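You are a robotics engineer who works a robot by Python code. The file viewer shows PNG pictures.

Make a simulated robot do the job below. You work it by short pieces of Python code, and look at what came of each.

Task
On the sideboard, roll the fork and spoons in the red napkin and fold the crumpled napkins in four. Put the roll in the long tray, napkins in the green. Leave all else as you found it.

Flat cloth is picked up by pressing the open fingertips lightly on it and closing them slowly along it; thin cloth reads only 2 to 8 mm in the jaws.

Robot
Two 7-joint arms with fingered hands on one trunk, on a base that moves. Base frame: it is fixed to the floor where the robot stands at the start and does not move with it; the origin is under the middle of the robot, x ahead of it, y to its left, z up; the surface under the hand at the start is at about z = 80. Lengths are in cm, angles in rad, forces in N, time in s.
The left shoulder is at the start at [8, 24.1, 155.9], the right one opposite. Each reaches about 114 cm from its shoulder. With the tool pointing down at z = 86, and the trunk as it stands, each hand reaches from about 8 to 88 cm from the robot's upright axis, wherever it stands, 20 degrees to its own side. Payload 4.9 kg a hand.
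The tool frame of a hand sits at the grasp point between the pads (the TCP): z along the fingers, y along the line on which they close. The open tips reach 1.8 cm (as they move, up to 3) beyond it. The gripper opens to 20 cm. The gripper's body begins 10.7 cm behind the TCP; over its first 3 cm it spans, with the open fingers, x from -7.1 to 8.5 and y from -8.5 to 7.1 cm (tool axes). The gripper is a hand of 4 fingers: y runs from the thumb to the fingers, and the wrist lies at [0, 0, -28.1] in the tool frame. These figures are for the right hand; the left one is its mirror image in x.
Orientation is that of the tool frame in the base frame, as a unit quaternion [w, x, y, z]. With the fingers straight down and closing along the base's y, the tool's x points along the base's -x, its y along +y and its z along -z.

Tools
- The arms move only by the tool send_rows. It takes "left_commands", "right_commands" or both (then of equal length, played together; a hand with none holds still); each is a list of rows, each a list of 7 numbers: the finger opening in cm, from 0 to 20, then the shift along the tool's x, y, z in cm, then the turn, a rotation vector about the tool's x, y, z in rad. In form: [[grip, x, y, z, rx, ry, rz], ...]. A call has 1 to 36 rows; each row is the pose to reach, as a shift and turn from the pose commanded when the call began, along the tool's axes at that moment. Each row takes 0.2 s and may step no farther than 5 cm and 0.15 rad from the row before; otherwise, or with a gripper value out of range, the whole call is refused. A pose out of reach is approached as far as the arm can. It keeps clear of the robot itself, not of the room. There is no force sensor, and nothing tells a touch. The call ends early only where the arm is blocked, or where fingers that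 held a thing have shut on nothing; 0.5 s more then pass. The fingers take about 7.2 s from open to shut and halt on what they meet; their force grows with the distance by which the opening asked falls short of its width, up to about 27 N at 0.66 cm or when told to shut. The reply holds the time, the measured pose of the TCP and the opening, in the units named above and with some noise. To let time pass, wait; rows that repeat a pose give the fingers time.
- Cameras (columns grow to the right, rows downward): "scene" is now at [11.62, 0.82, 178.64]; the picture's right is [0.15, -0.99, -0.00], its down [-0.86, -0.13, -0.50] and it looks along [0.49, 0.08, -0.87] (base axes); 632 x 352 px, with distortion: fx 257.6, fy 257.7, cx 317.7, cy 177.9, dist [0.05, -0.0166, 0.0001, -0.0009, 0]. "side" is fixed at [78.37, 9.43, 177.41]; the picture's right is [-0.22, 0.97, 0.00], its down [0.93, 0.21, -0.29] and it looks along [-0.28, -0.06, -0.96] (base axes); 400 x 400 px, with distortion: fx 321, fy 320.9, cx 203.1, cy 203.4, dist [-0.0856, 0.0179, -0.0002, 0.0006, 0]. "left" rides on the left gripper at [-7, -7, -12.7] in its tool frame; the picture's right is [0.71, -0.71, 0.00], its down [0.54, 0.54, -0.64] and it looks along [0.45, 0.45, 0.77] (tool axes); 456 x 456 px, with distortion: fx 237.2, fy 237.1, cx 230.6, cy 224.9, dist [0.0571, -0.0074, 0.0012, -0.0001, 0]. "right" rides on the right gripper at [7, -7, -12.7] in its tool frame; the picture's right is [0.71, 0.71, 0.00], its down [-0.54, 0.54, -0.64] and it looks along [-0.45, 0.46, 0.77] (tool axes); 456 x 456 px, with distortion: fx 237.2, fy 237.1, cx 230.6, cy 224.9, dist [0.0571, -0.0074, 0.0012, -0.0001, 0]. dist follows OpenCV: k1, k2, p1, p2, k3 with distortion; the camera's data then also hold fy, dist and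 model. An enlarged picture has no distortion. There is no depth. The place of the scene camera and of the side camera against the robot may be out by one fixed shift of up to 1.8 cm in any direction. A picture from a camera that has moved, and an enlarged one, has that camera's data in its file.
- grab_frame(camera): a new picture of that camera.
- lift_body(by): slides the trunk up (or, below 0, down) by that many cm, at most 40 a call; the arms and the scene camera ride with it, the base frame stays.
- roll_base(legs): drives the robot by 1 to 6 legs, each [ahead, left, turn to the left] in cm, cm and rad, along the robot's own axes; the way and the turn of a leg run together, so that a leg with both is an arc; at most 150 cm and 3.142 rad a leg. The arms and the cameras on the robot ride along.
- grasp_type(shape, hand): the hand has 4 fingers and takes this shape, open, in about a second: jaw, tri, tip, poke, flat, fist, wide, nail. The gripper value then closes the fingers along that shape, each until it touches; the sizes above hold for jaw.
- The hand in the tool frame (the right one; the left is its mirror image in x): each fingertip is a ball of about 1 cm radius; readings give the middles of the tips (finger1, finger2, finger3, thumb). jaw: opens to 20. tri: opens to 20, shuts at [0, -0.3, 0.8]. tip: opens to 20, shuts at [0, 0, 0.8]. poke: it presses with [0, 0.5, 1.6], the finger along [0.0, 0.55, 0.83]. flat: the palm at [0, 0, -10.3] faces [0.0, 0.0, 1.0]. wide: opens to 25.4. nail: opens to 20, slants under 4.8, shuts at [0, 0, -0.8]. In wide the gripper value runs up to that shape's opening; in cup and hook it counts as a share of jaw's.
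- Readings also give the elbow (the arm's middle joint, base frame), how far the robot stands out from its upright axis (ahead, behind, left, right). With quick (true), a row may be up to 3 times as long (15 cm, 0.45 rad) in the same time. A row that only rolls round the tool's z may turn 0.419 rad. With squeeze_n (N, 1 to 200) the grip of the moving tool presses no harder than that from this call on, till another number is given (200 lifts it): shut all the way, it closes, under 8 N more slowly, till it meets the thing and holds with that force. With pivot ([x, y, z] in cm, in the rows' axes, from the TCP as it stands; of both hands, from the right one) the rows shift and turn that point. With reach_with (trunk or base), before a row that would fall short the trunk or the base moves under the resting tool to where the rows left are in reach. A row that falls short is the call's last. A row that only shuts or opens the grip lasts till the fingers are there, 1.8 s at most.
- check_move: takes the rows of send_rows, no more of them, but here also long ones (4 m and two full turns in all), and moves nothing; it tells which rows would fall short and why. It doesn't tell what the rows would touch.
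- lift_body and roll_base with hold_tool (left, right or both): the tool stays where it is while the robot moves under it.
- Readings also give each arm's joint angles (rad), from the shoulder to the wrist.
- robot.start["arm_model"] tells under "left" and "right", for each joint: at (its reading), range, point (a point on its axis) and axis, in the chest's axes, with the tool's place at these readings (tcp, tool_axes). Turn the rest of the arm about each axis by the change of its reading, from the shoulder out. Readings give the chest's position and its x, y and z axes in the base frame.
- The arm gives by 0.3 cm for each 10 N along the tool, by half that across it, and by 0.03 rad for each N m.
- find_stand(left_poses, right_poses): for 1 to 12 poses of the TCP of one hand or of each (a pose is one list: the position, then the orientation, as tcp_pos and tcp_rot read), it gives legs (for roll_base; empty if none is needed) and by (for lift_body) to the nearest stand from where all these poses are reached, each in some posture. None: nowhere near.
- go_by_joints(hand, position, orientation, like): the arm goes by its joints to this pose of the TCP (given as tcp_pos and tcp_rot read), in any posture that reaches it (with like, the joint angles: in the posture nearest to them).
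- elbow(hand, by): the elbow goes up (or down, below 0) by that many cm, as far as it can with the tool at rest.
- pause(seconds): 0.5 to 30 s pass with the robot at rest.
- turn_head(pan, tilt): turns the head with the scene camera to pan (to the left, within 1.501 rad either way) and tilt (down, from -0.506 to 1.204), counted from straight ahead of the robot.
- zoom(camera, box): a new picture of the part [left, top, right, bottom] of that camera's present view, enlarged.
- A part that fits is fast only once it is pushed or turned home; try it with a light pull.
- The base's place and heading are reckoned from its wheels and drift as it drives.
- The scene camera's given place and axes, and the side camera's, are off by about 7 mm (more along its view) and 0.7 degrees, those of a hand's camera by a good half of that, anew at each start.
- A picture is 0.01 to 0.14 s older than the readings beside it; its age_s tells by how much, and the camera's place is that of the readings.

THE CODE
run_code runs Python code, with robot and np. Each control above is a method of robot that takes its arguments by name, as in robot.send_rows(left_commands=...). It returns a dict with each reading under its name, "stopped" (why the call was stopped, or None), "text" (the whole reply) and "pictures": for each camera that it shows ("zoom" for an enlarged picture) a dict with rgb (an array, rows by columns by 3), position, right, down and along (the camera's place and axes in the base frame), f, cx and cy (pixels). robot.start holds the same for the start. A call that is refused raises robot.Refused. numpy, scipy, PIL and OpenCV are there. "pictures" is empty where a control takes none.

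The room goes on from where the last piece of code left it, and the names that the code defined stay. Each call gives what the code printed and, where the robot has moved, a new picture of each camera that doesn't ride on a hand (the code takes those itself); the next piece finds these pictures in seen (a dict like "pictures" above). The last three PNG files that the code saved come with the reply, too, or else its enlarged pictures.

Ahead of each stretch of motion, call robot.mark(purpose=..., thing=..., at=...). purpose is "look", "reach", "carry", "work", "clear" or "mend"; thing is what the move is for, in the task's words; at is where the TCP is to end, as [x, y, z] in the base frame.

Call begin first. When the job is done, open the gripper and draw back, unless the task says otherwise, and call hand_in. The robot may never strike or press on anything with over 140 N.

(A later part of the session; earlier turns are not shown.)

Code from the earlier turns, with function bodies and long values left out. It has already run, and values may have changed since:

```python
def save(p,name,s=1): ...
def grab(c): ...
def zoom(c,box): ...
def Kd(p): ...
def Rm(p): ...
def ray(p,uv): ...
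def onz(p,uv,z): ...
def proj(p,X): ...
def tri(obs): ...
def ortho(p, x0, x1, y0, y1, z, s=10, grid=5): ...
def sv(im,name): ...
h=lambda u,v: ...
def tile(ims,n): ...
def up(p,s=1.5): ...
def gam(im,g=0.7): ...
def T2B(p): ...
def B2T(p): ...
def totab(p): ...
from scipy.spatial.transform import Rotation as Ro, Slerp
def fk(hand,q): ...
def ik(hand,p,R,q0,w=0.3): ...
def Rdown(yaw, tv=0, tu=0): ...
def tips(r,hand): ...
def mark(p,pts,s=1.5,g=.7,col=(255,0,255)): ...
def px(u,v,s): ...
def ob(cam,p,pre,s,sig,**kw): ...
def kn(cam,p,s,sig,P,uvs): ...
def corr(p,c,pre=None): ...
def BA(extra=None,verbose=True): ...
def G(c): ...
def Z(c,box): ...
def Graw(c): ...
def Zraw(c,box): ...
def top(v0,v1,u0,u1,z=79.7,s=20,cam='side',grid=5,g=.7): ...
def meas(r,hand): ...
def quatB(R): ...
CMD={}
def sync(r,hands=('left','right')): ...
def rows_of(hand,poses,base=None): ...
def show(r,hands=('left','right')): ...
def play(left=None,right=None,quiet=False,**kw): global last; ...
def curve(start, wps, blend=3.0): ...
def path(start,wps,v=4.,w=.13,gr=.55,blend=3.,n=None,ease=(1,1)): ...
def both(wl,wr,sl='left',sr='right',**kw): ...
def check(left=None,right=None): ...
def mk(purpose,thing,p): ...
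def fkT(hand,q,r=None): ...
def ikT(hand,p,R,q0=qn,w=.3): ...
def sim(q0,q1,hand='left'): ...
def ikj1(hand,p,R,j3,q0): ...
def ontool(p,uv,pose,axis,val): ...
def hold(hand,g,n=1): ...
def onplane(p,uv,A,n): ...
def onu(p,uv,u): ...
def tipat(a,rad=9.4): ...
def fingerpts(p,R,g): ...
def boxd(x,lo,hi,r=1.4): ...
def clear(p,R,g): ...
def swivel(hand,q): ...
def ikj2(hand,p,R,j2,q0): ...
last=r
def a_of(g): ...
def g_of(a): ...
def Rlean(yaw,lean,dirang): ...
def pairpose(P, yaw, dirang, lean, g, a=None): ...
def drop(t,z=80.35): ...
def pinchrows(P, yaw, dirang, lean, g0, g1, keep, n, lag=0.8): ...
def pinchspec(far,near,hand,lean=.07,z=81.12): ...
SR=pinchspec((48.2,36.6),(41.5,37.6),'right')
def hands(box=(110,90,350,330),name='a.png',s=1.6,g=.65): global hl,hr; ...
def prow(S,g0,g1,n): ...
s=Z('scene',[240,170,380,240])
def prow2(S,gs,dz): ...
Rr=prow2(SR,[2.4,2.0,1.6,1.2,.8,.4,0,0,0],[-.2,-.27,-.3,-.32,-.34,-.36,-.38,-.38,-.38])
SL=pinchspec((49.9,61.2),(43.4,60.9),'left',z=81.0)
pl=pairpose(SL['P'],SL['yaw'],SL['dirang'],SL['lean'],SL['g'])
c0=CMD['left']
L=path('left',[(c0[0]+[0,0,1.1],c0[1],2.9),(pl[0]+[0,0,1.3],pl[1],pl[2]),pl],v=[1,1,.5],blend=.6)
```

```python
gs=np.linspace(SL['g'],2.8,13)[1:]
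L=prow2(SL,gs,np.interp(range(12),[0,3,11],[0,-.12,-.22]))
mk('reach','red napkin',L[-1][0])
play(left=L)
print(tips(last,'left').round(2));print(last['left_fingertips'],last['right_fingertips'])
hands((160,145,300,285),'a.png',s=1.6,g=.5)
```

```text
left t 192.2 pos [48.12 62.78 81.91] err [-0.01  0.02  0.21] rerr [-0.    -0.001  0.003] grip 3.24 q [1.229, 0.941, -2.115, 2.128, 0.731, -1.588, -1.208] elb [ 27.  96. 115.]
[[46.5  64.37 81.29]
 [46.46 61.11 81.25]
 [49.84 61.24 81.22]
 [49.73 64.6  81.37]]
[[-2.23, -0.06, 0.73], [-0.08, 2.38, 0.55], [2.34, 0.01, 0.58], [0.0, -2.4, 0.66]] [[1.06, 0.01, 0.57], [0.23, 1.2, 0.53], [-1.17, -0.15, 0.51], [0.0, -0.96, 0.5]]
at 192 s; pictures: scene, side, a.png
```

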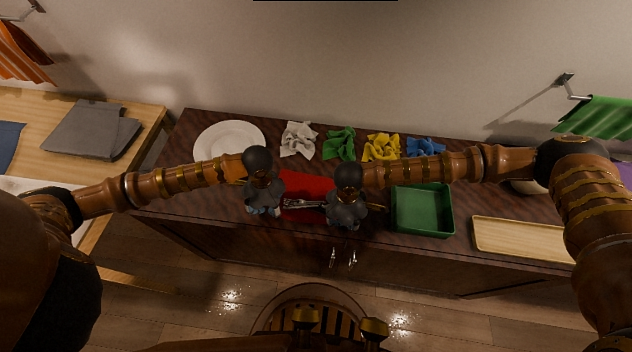

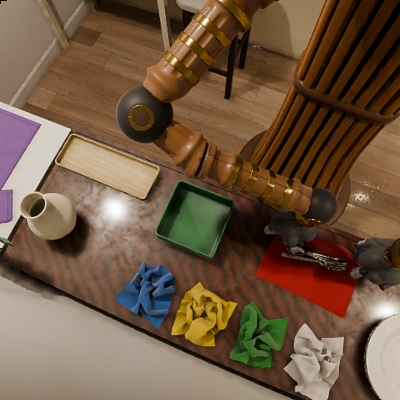

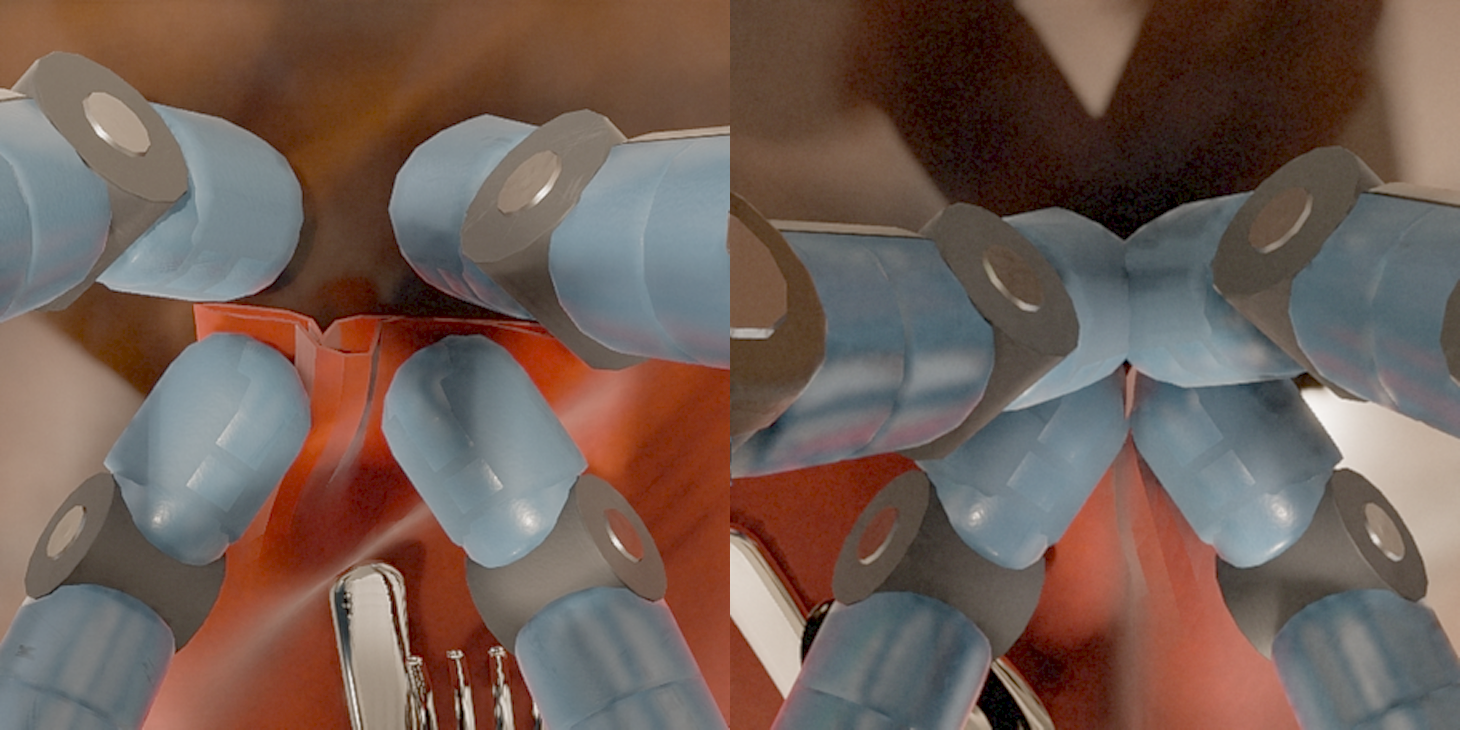

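```python
L=prow2(SL,[2.4,2.0,1.6,1.2,.8,.4,0,0],[-.24,-.25,-.26,-.27,-.27,-.27,-.27,-.27])
play(left=L)
print(tips(last,'left').round(2));print(last['left_fingertips'],last['right_fingertips'])
hands((160,145,300,285),'a.png',s=1.6,g=.5)
cl,cr=CMD['left'],CMD['right']
mk('work','red napkin',cr[0]+[0,0,2.2])
L,R_=both([(cl[0]+[0,0,2.2],cl[1],0)],[(cr[0]+[0,0,2.2],cr[1],0)],v=.7)
play(left=L,right=R_)
print(last['left_fingertips'],last['right_fingertips'])
hands((110,90,350,330),'b.png',s=1.6,g=.55)
s=Z('scene',[240,170,380,240]);sv(gam(up(s,2),.6),'c.png')
```

```text
left t 196.8 pos [48.72 62.31 82.18] err [0.   0.09 0.57] rerr [0.007 0.003 0.003] grip 0.0 q [1.208, 0.927, -2.089, 2.115, 0.735, -1.613, -1.213] elb [ 27.  95. 114.]
[[48.1  62.69 81.01]
 [47.75 61.37 81.3 ]
 [49.65 61.69 81.43]
 [49.3  63.13 81.22]]
[[-0.65, 0.2, 1.2], [-0.04, 1.4, 0.81], [1.15, -0.12, 0.69], [-0.06, -0.94, 1.02]] [[1.06, 0.01, 0.57], [0.23, 1.2, 0.53], [-1.17, -0.15, 0.51], [0.0, -0.96, 0.5]]
left t 198.1 pos [48.78 62.23 83.81] err [0.06 0.01 0.  ] rerr [ 0.003 -0.002  0.003] grip 0.0 q [1.21, 0.939, -2.072, 2.15, 0.752, -1.635, -1.201] elb [ 27.  96. 115.]
right t 198.1 pos [46.93 35.61 83.78] err [ 0.01 -0.1  -0.04] rerr [0.004 0.001 0.002] grip 1.4 q [0.557, 1.187, -2.108, 2.061, 0.977, -1.389, -0.525] elb [ 48.  -2. 124.]
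[[-0.65, 0.2, 1.2], [-0.04, 1.4, 0.81], [1.15, -0.12, 0.69], [-0.06, -0.94, 1.02]] [[1.02, 0.05, 0.45], [0.23, 1.2, 0.53], [-1.17, -0.15, 0.51], [0.0, -0.96, 0.5]]
at 198 s; pictures: scene, side, a.png, b.png, c.png
```

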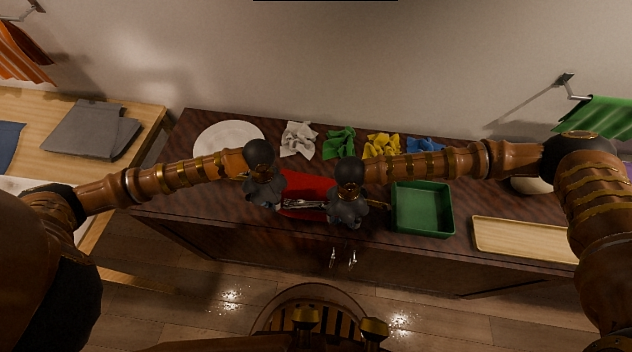

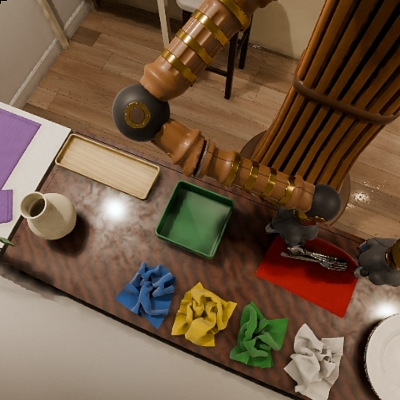

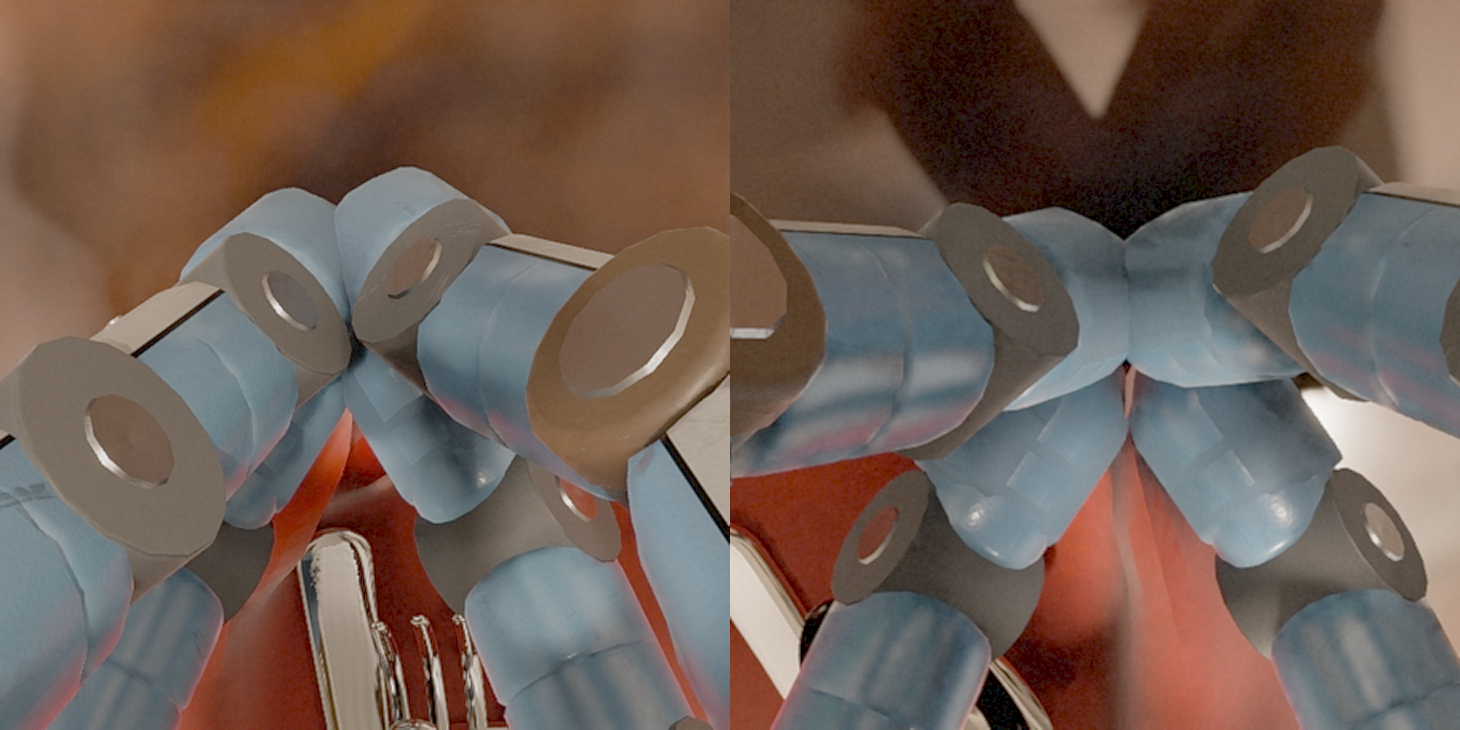

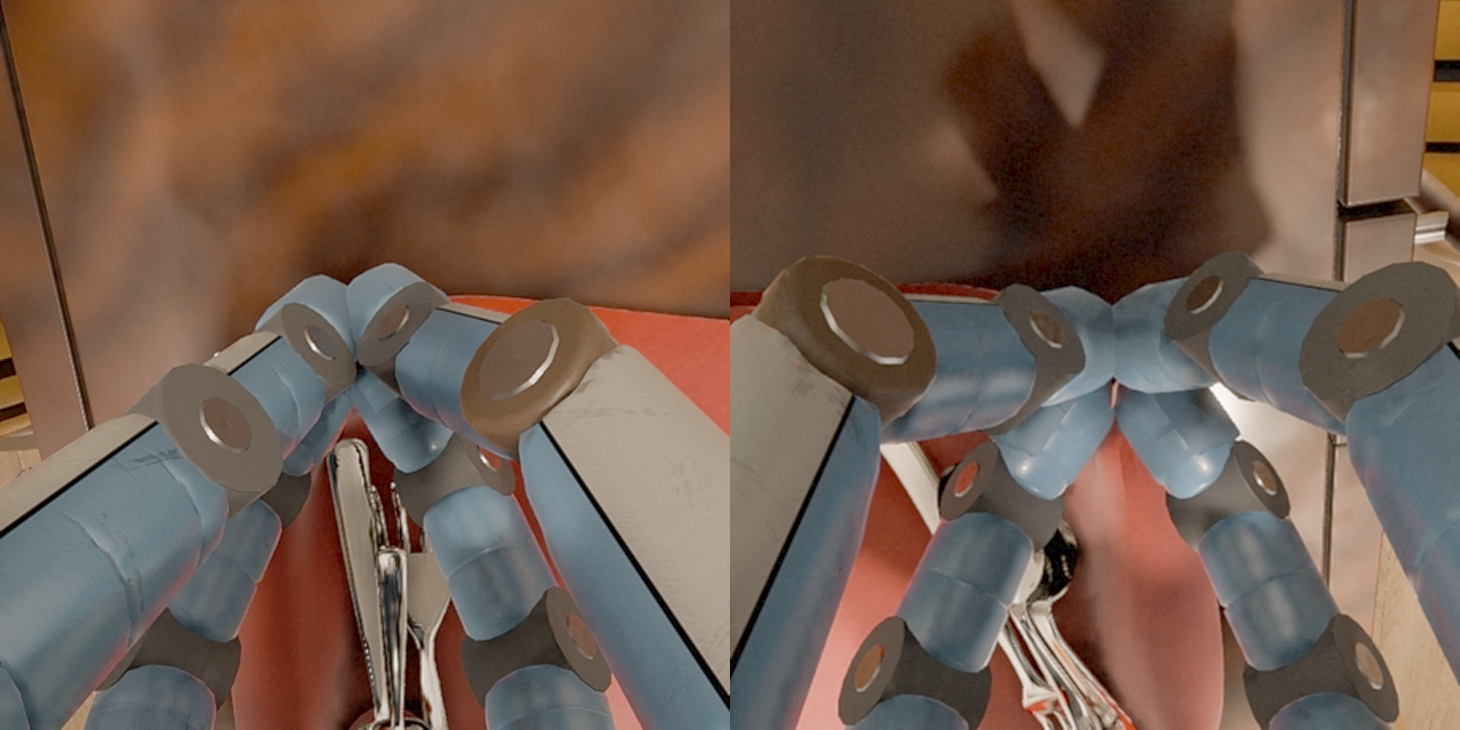

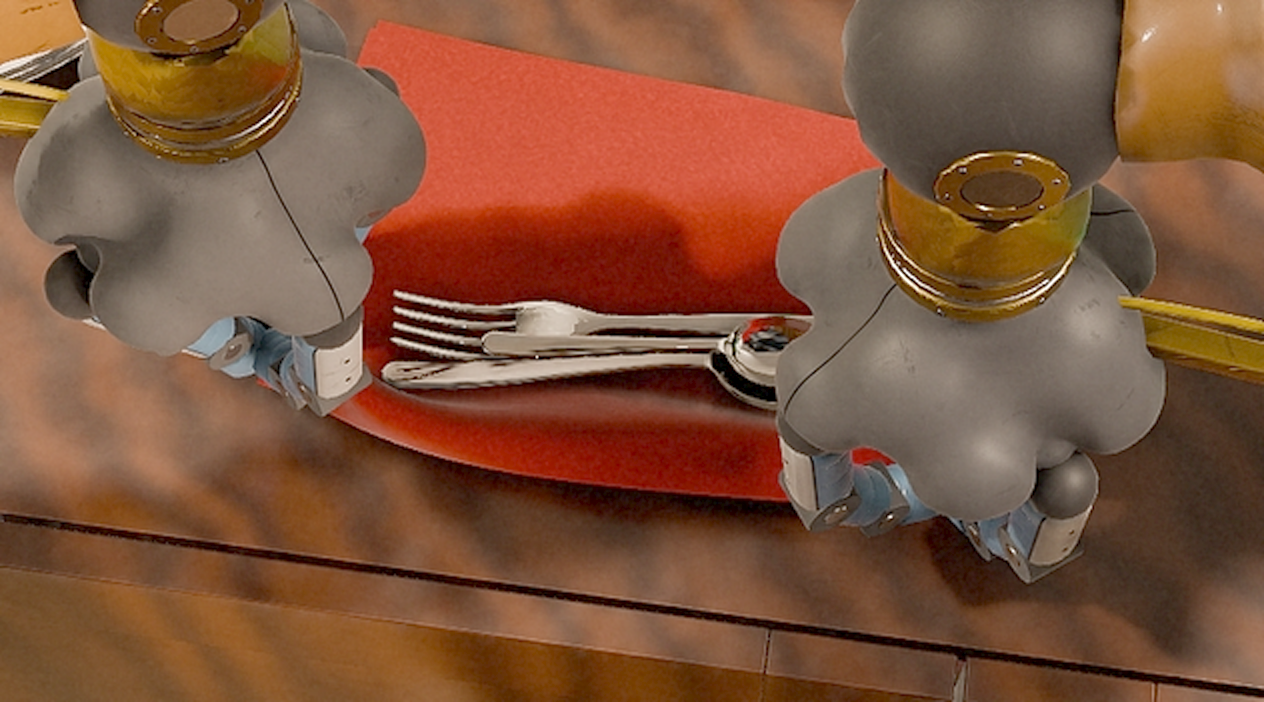

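```python
def pin(hand,S=None):
    t=tips(last,hand);return t
PINL=np.array([.55,.62,.8]);PINR=None
# pinch points in the tool frame (middle of the inner pair)
fl=np.array(last['left_fingertips']);fr=np.array(last['right_fingertips'])
OFF={'left':(fl[1]+fl[2])/2,'right':(fr[1]+fr[2])/2}
def at(hand,P,R,g=0): return (np.array(P,float)-R@OFF[hand],R,g)
def pinpos(hand): return CMD[hand][0]+CMD[hand][1]@OFF[hand]
print(pinpos('left'),pinpos('right'))
RL0,RR0=CMD['left'][1].copy(),CMD['right'][1].copy()
def lv(a,ang=0): return Ro.from_rotvec(a*np.array([-np.sin(ang),np.cos(ang),0])).as_matrix()
wl=[at('left',(50.2,61.5,85.0),lv(.12)@RL0),at('left',(52.6,61.3,86.4),lv(.3)@RL0)]
wr=[at('right',(48.4,36.3,85.1),lv(.12)@RR0),at('right',(50.8,36.2,86.5),lv(.3)@RR0)]
L,R_=both(wl,wr,v=.8,blend=1)
mk('work','red napkin',wr[-1][0])
play(left=L,right=R_)
hands((110,90,350,330),'b.png',s=1.6,g=.55)
s=Z('scene',[240,160,380,240]);sv(gam(up(s,2),.6),'c.png')
sv(top(38,68,30,68,z=80.4,s=26),'a.png')
```

```text
[48.69678224 61.42694702 82.99990766] [46.98245369 36.37004521 83.2492358 ]
left t 200.4 pos [52.85 62.1  87.14] err [-0.01  0.01 -0.02] rerr [-0.001  0.001  0.003] grip 0.0 q [0.962, 1.052, -1.864, 1.89, 1.21, -1.702, -1.281] elb [ 37.  94. 120.]
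right t 200.4 pos [50.9  35.44 86.99] err [-0.01 -0.1  -0.07] rerr [ 0.002 -0.003  0.004] grip 1.4 q [0.525, 1.22, -1.953, 1.822, 1.412, -1.435, -0.853] elb [ 49.  -1. 126.]
at 201 s; pictures: scene, side, b.png, c.png, a.png
```

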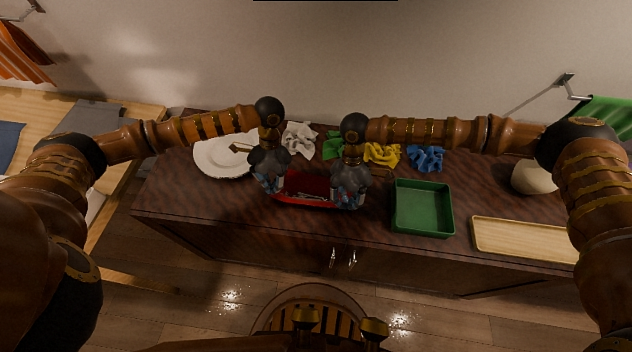

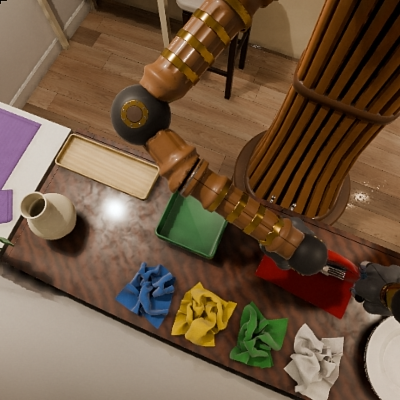

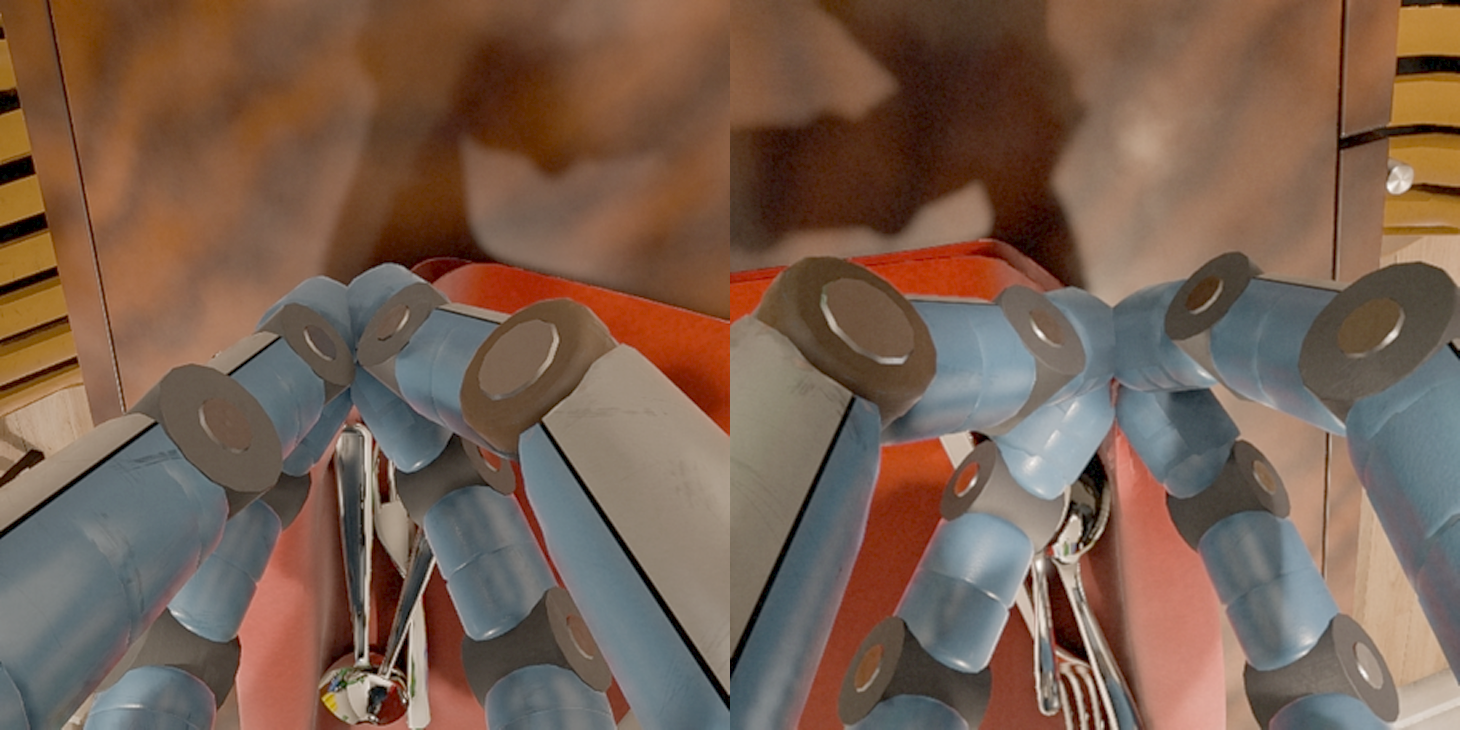

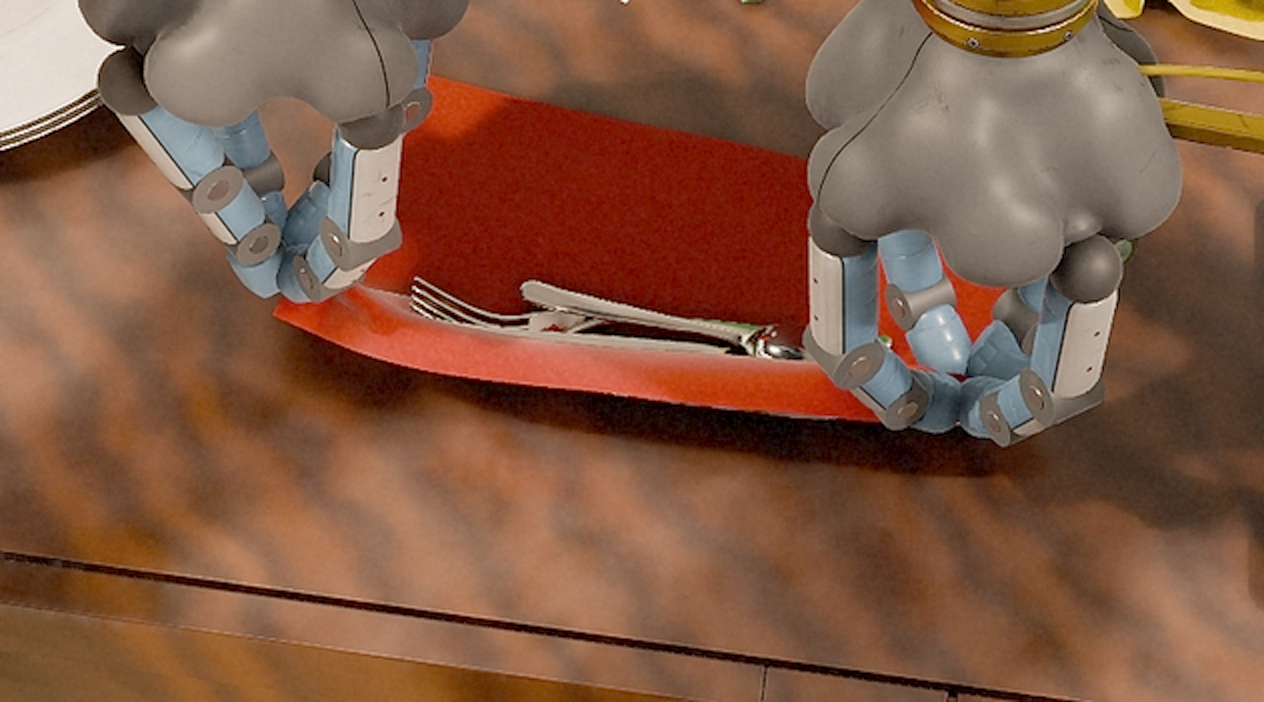

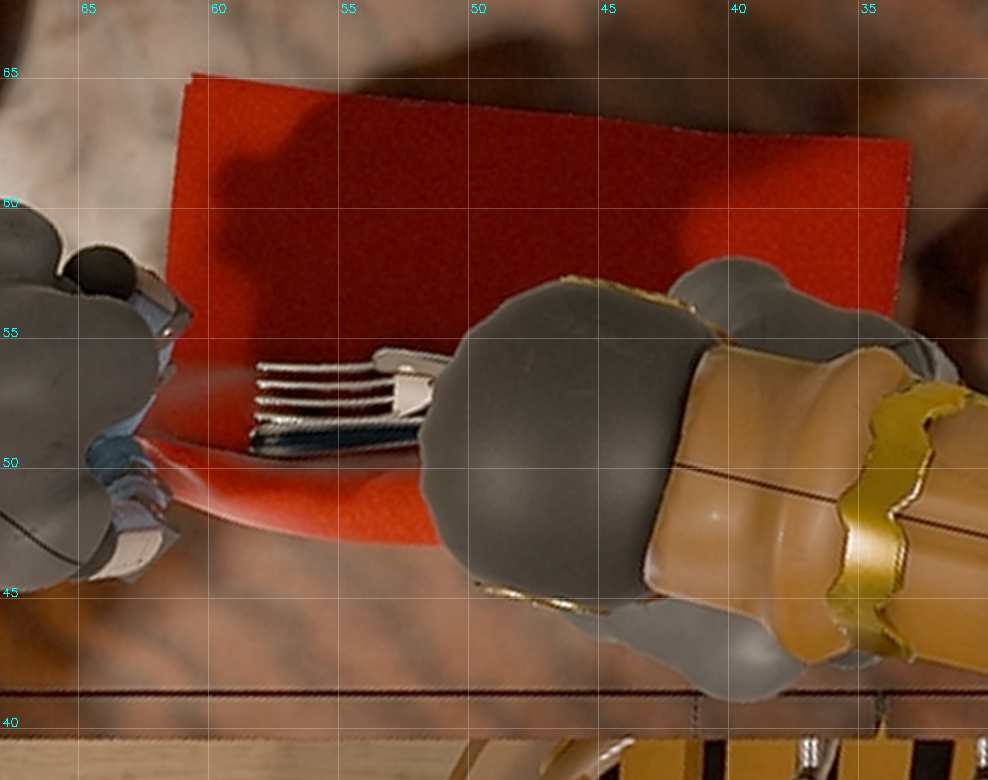

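```python
wl=[at('left',(54.8,61.2,88.1),lv(.45)@RL0)]
wr=[at('right',(53.0,35.9,88.3),lv(.45)@RR0)]
L,R_=both(wl,wr,v=.8,blend=1)
mk('work','red napkin',wr[-1][0])
play(left=L,right=R_)
hands((110,130,350,370),'b.png',s=1.6,g=.55)
s=Z('scene',[240,150,380,230]);sv(gam(up(s,2),.6),'c.png')
sv(top(38,68,30,68,z=80.4,s=26),'a.png')
```

```text
left t 202.3 pos [55.17 61.99 88.83] err [-0.    0.    0.01] rerr [ 0.    -0.002  0.   ] grip 0.0 q [0.841, 1.121, -1.819, 1.724, 1.41, -1.73, -1.347] elb [ 41.  91. 123.]
right t 202.3 pos [53.2  35.17 88.78] err [ 0.01 -0.07 -0.06] rerr [ 0.002 -0.001  0.001] grip 1.4 q [0.489, 1.218, -1.883, 1.662, 1.59, -1.525, -1.007] elb [ 50.   0. 126.]
at 202 s; pictures: scene, side, b.png, c.png, a.png
```

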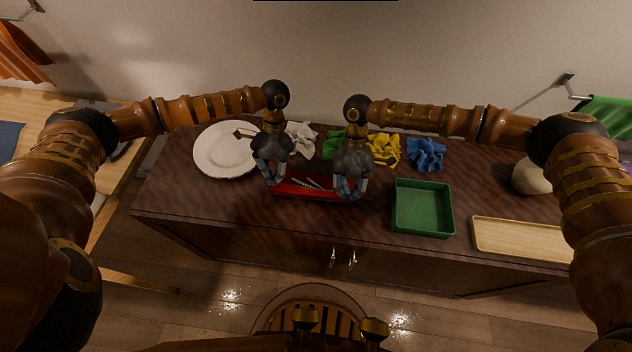

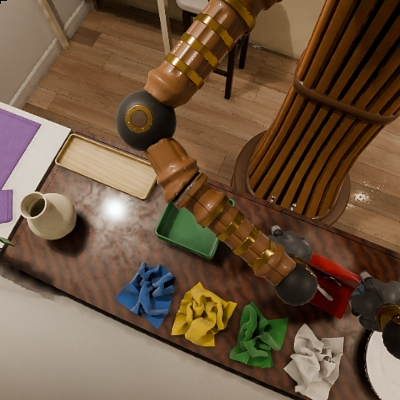

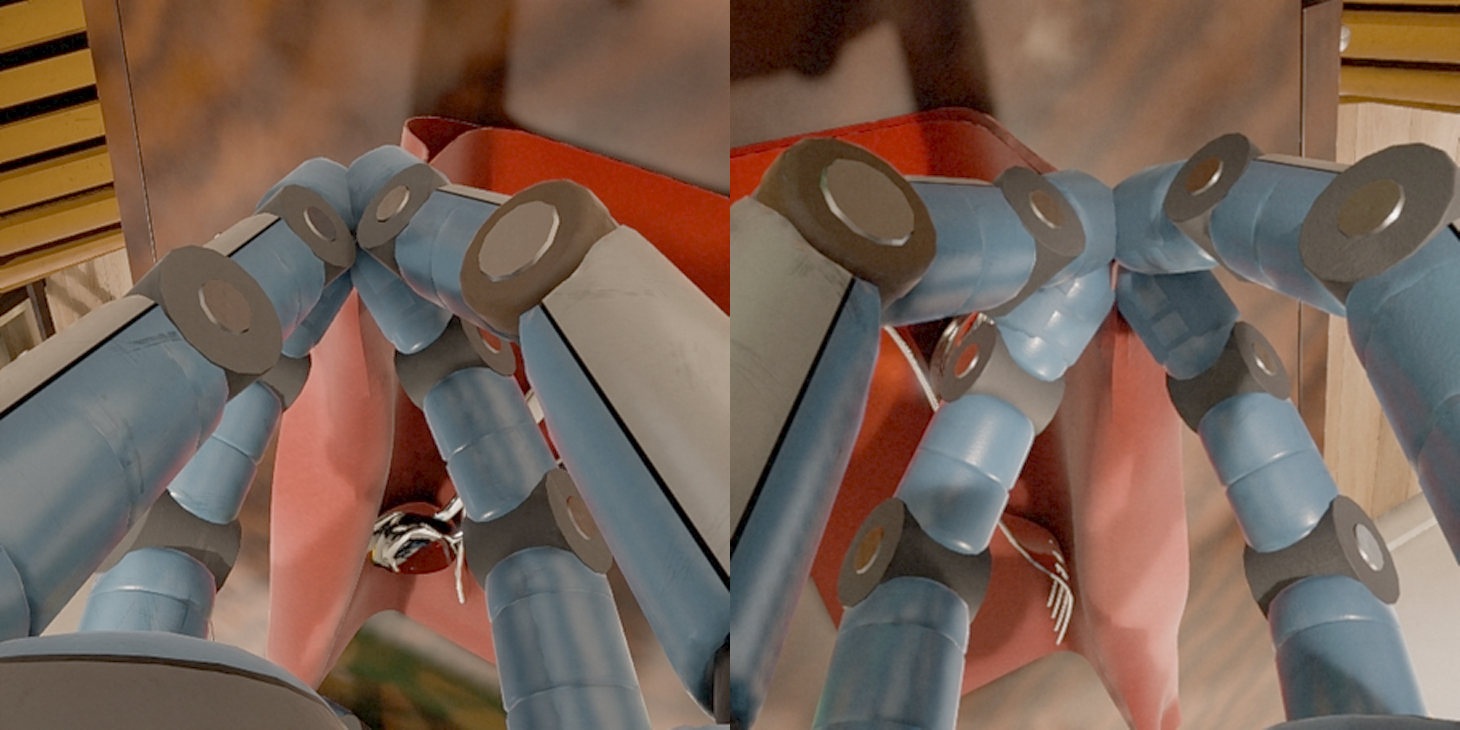

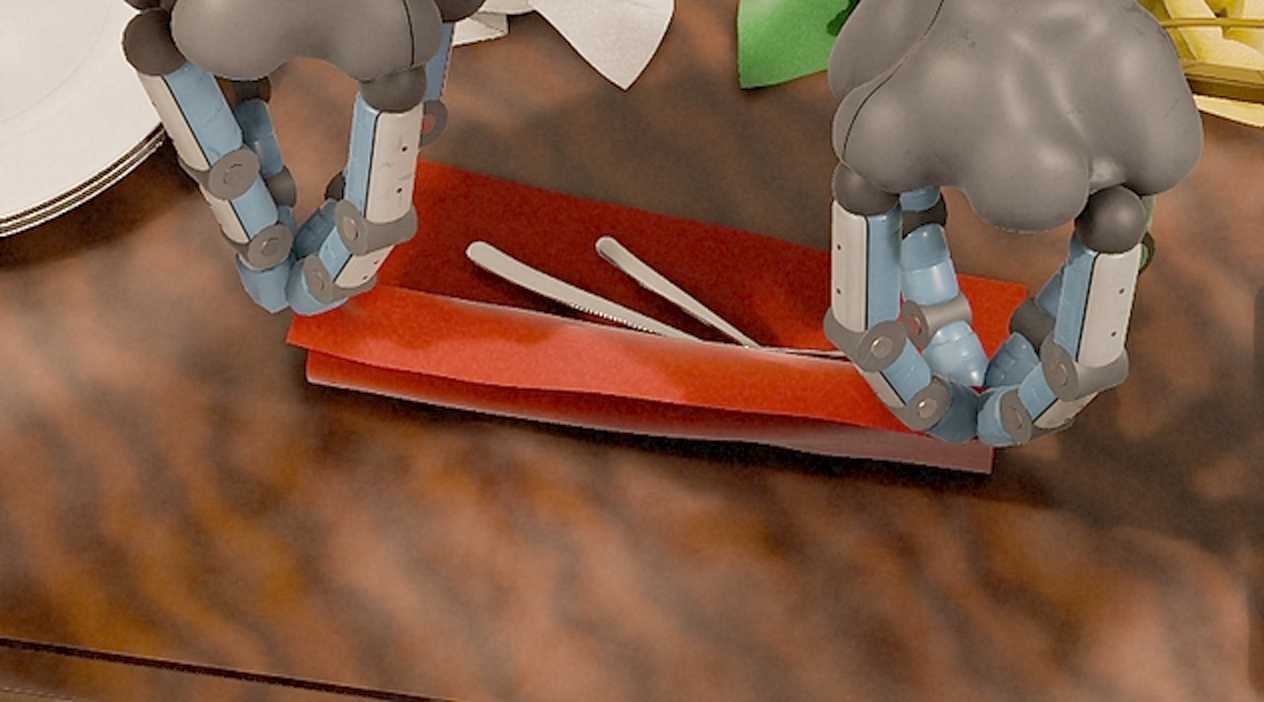

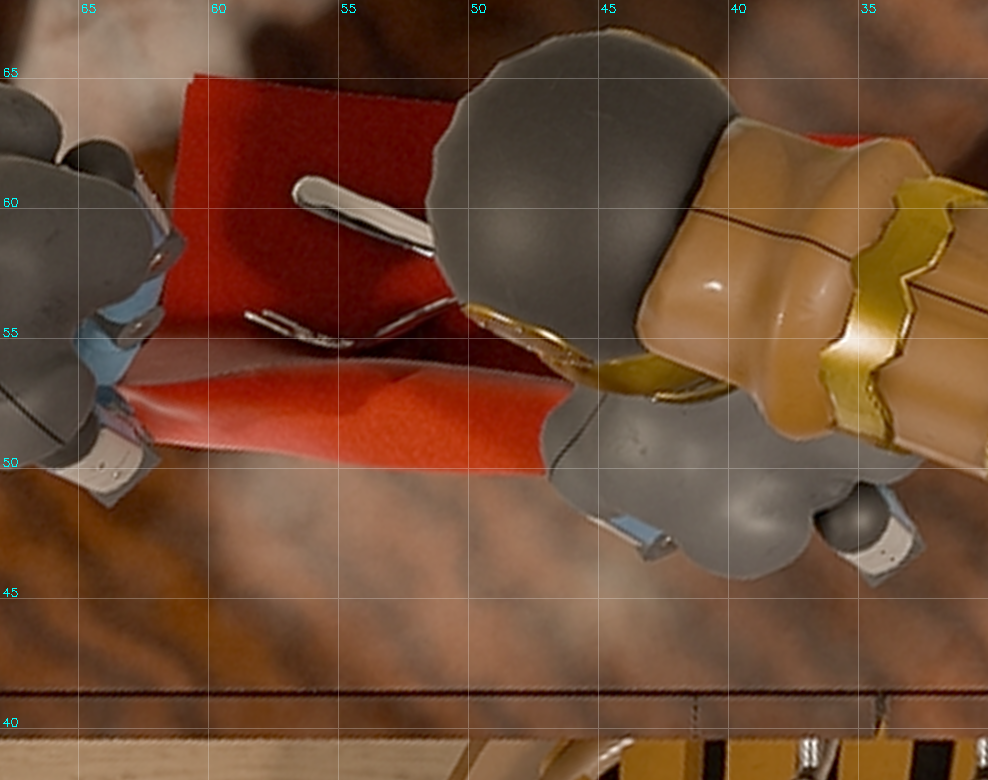

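```python
a=Z('left',[210,235,330,355]);b=Z('right',[140,215,280,355]);c=Z('scene',[285,168,345,202])
sv(np.hstack([gam(up(a,1.6),.5),gam(up(b,1.6),.5)]),'a.png');sv(gam(up(c,2),.6),'b.png')
d=Z('side',[290,255,360,325]);sv(gam(up(d,2),.6),'c.png')
```

```text
at 202 s; pictures: a.png, b.png, c.png
```

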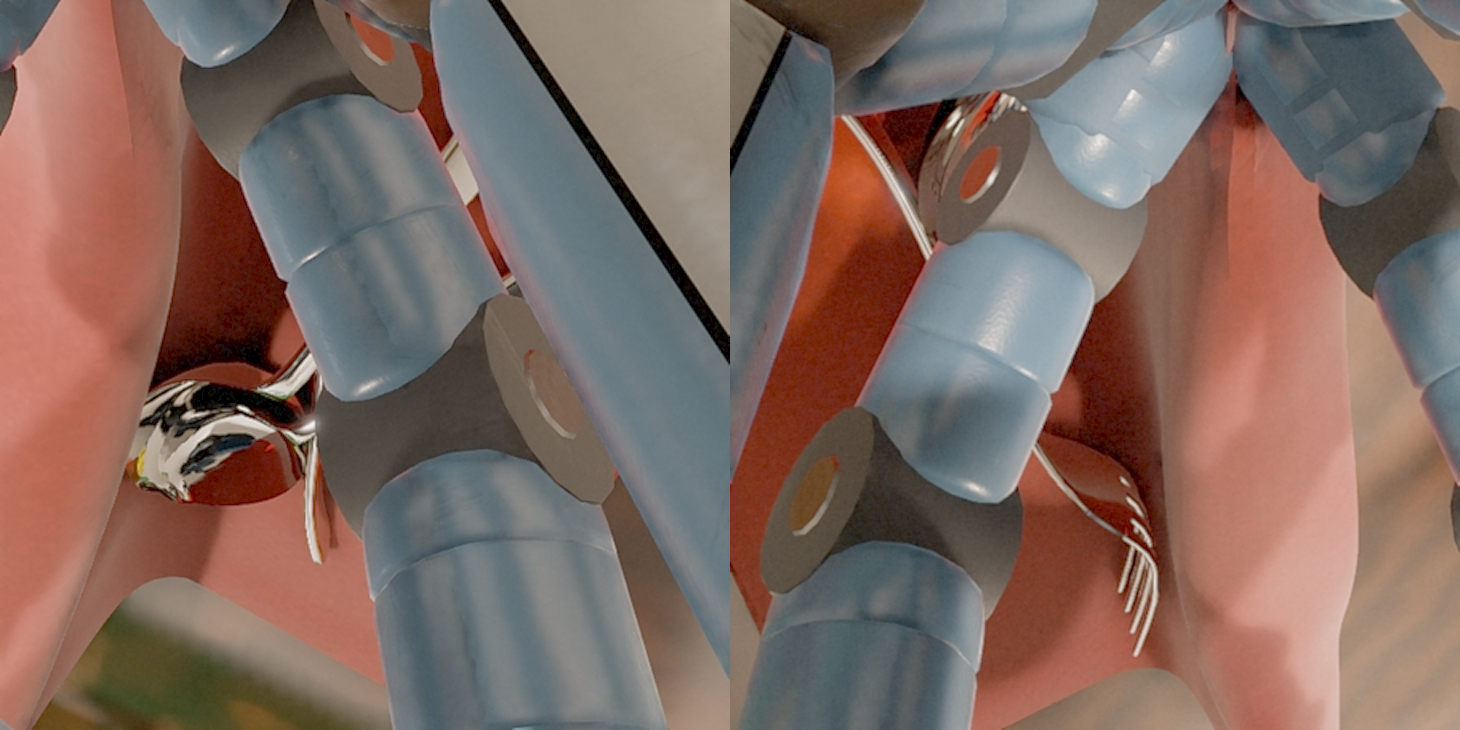

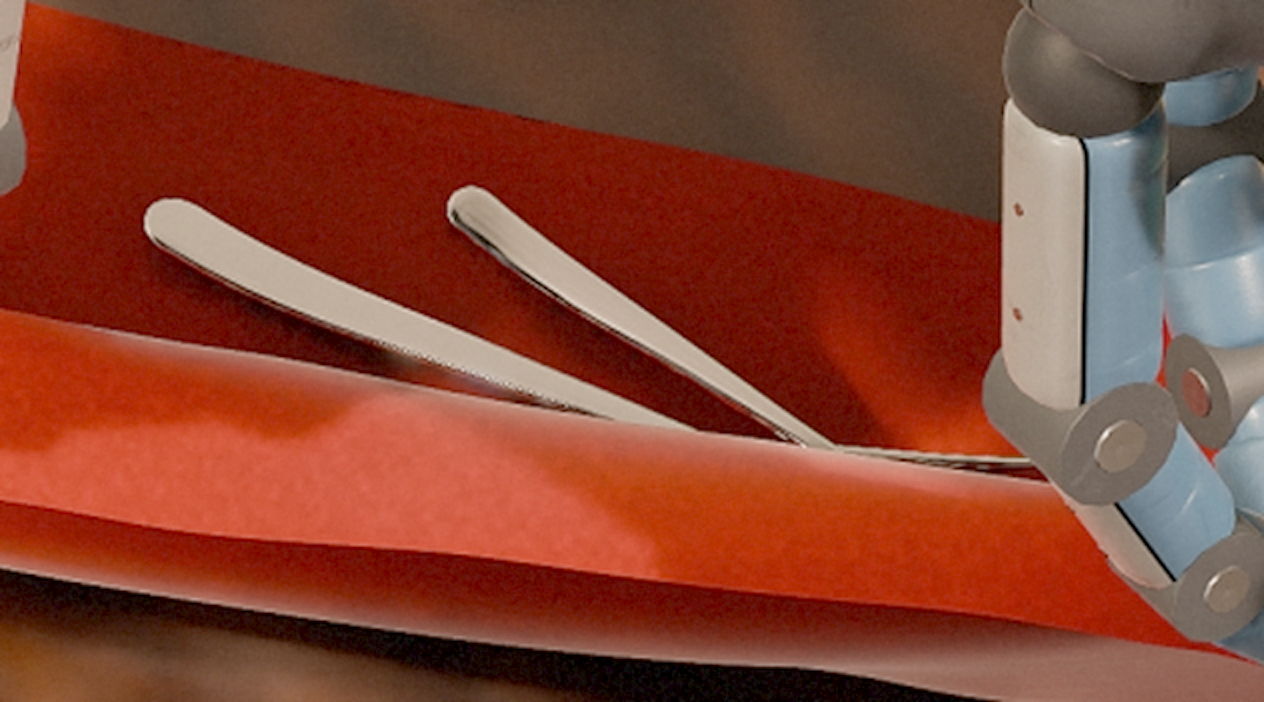

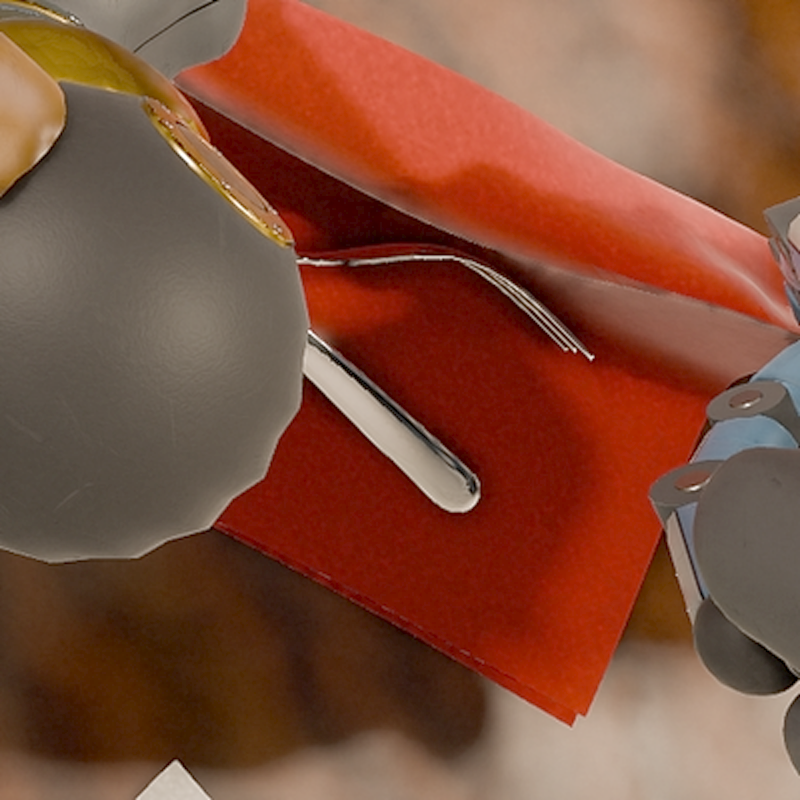

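```python
print(a['rgb'].shape,b['rgb'].shape,c['rgb'].shape,d['rgb'].shape)
print('spoon end',tri([(c,px(168,220,2)),(d,px(460,492,2))]))
print('teaspoon end', [onz(c,px(468,207,2),z).round(1) for z in(80.6,82,83)])
print('fork tine top',tri([(b,px(1137-730,655,1.6)),(d,px(592,358,2))]))
print('fork heel',tri([(b,px(1150-730,550,1.6)),(d,px(458,258,2))]))
print('fork handle end',[onz(a,px(318,560,1.6),z).round(1) for z in(80.6,81.2,81.8)])
print('fork handle R', [onz(b,px(845-730,118,1.6),z).round(1) for z in(80.6,81.2,81.8)])
print('bowl', [onz(a,px(128,470,1.6),z).round(1) for z in(81,82,83)],[onz(a,px(300,470,1.6),z).round(1) for z in(81,82,83)])
print('neck big',[onz(a,px(280,385,1.6),z).round(1) for z in(81,82,83)],'neck small',[onz(a,px(305,430,1.6),z).round(1) for z in(81,82,83)])
print('fold ends',onz(s,px(307,382,2),81).round(1),onz(s,px(992,473,2),81).round(1))
for uv in [(500,305),(700,341),(850,360)]: print('ridge',[onz(s,px(*uv,2),z).round(1) for z in(87,88)])
for uv in [(300,170),(450,240),(600,285)]: print('ridge',[onz(d,px(*uv,2),z).round(1) for z in(87,88)])
for uv in [(288,343),(450,380),(650,398),(850,424)]: print('hem',[onz(s,px(*uv,2),z).round(1) for z in(85,86,87,88)])
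for uv in [(300,5),(500,100),(700,200)]: print('hem',[onz(d,px(*uv,2),z).round(1) for z in(85,86,87,88)])
```

```text
(456, 456, 3) (456, 456, 3) (351, 632, 3) (400, 400, 3)
spoon end (array([60.7 , 56.17, 80.64]), [0.01, 0.01])
teaspoon end [array([61.8, 50.9, 80.6]), array([61. , 50.7, 82. ]), array([60.5, 50.6, 83. ])]
fork tine top (array([56.29, 57.74, 82.58]), [0.08, 0.08])
fork heel (array([55.17, 53.77, 82.62]), [0.09, 0.09])
fork handle end [array([57.7, 37.9, 80.6]), array([57.8, 38.9, 81.2]), array([57.9, 39.8, 81.8])]
fork handle R [array([57.9, 39.9, 80.6]), array([57.9, 39.5, 81.2]), array([57.9, 39.1, 81.8])]
bowl [array([52.7, 38.7, 81. ]), array([53.1, 40.3, 82. ]), array([53.5, 41.9, 83. ])] [array([56.9, 41.6, 81. ]), array([57.1, 43.1, 82. ]), array([57.3, 44.5, 83. ])]
neck big [array([56.1, 44.2, 81. ]), array([56.3, 45.6, 82. ]), array([56.6, 46.9, 83. ])] neck small [array([56.9, 43.1, 81. ]), array([57. , 44.5, 82. ]), array([57.2, 45.9, 83. ])]
fold ends [53.5 61.9 81. ] [53.5 33.8 81. ]
ridge [array([55.1, 53.8, 87. ]), array([54.6, 53.6, 88. ])]
ridge [array([54.6, 45.9, 87. ]), array([54.1, 45.8, 88. ])]
ridge [array([54.7, 40.1, 87. ]), array([54.2, 40.1, 88. ])]
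ridge [array([55.6, 48. , 87. ]), array([55.8, 47.7, 88. ])]
ridge [array([55.8, 52. , 87. ]), array([56. , 51.7, 88. ])]
ridge [array([55.4, 55.8, 87. ]), array([55.7, 55.4, 88. ])]
hem [array([53.2, 62. , 85. ]), array([52.7, 61.7, 86. ]), array([52.3, 61.5, 87. ]), array([51.8, 61.2, 88. ])]
hem [array([52.6, 55.4, 85. ]), array([52.1, 55.2, 86. ]), array([51.6, 55. , 87. ]), array([51.2, 54.9, 88. ])]
hem [array([52.9, 47.6, 85. ]), array([52.4, 47.5, 86. ]), array([52. , 47.4, 87. ]), array([51.5, 47.3, 88. ])]
hem [array([52.9, 39.7, 85. ]), array([52.5, 39.8, 86. ]), array([52. , 39.8, 87. ]), array([51.5, 39.8, 88. ])]
hem [array([51.1, 47.3, 85. ]), array([51.3, 47. , 86. ]), array([51.6, 46.8, 87. ]), array([51.9, 46.5, 88. ])]
hem [array([51.4, 52.8, 85. ]), array([51.7, 52.5, 86. ]), array([52. , 52.2, 87. ]), array([52.2, 51.9, 88. ])]
hem [array([51.9, 58.3, 85. ]), array([52.2, 57.9, 86. ]), array([52.4, 57.5, 87. ]), array([52.7, 57.2, 88. ])]
at 202 s; pictures: none, as the robot has not moved
```

```python
def lu(a): return Ro.from_rotvec([-a,0,0]).as_matrix()
cl=CMD['left']
hov=pairpose((62.3,50.7,85.0),3*np.pi/4,0,.5,4.5)
L=path('left',[(cl[0]+[0,.2,0],cl[1],2.4),(cl[0]+[1.8,.5,3.0],cl[1],3.6),(hov[0]+[0,5,4.5],hov[1],4.5),hov],v=2.5,blend=1.5)
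Rr=path('right',[at('right',(53.0,35.9,88.3),lu(-.42)@lv(.3)@RR0)],n=len(L)-4)
check(left=L,right=[Rr[min(i,len(Rr)-1)] for i in range(len(L))])
mk('mend','spoons',hov[0])
play(left=L,right=Rr)
hands((90,90,370,370),'b.png',s=1.6,g=.55)
s=Z('scene',[240,150,380,230]);sv(gam(up(s,2),.6),'c.png')
sv(top(38,68,30,68,z=80.4,s=26),'a.png')
```

```text
every row is in reach
left fingertips at the last pose, as now bent (base frame): [[67.3, 40.3, 86.0], [67.0, 39.0, 86.5], [68.6, 39.0, 85.8], [68.5, 40.4, 85.5]]
right fingertips at the last pose, as now bent (base frame): [[57.3, 25.2, 88.1], [57.4, 26.6, 88.6], [59.2, 26.3, 88.0], [58.6, 25.0, 87.6]]
left t 206.3 pos [60.71 50.73 86.74] err [ 0.04  0.03 -0.06] rerr [0.004 0.004 0.001] grip 4.41 q [0.539, 1.094, -1.721, 1.41, 1.515, -1.665, -1.424] elb [ 48.  81. 122.]
right t 206.3 pos [53.12 35.   88.44] err [ 0.01 -0.06 -0.1 ] rerr [ 0.     0.002 -0.002] grip 1.4 q [0.812, 1.119, -1.897, 1.857, 1.482, -1.251, -1.225] elb [ 42. -10. 122.]
at 206 s; pictures: scene, side, b.png, c.png, a.png
```

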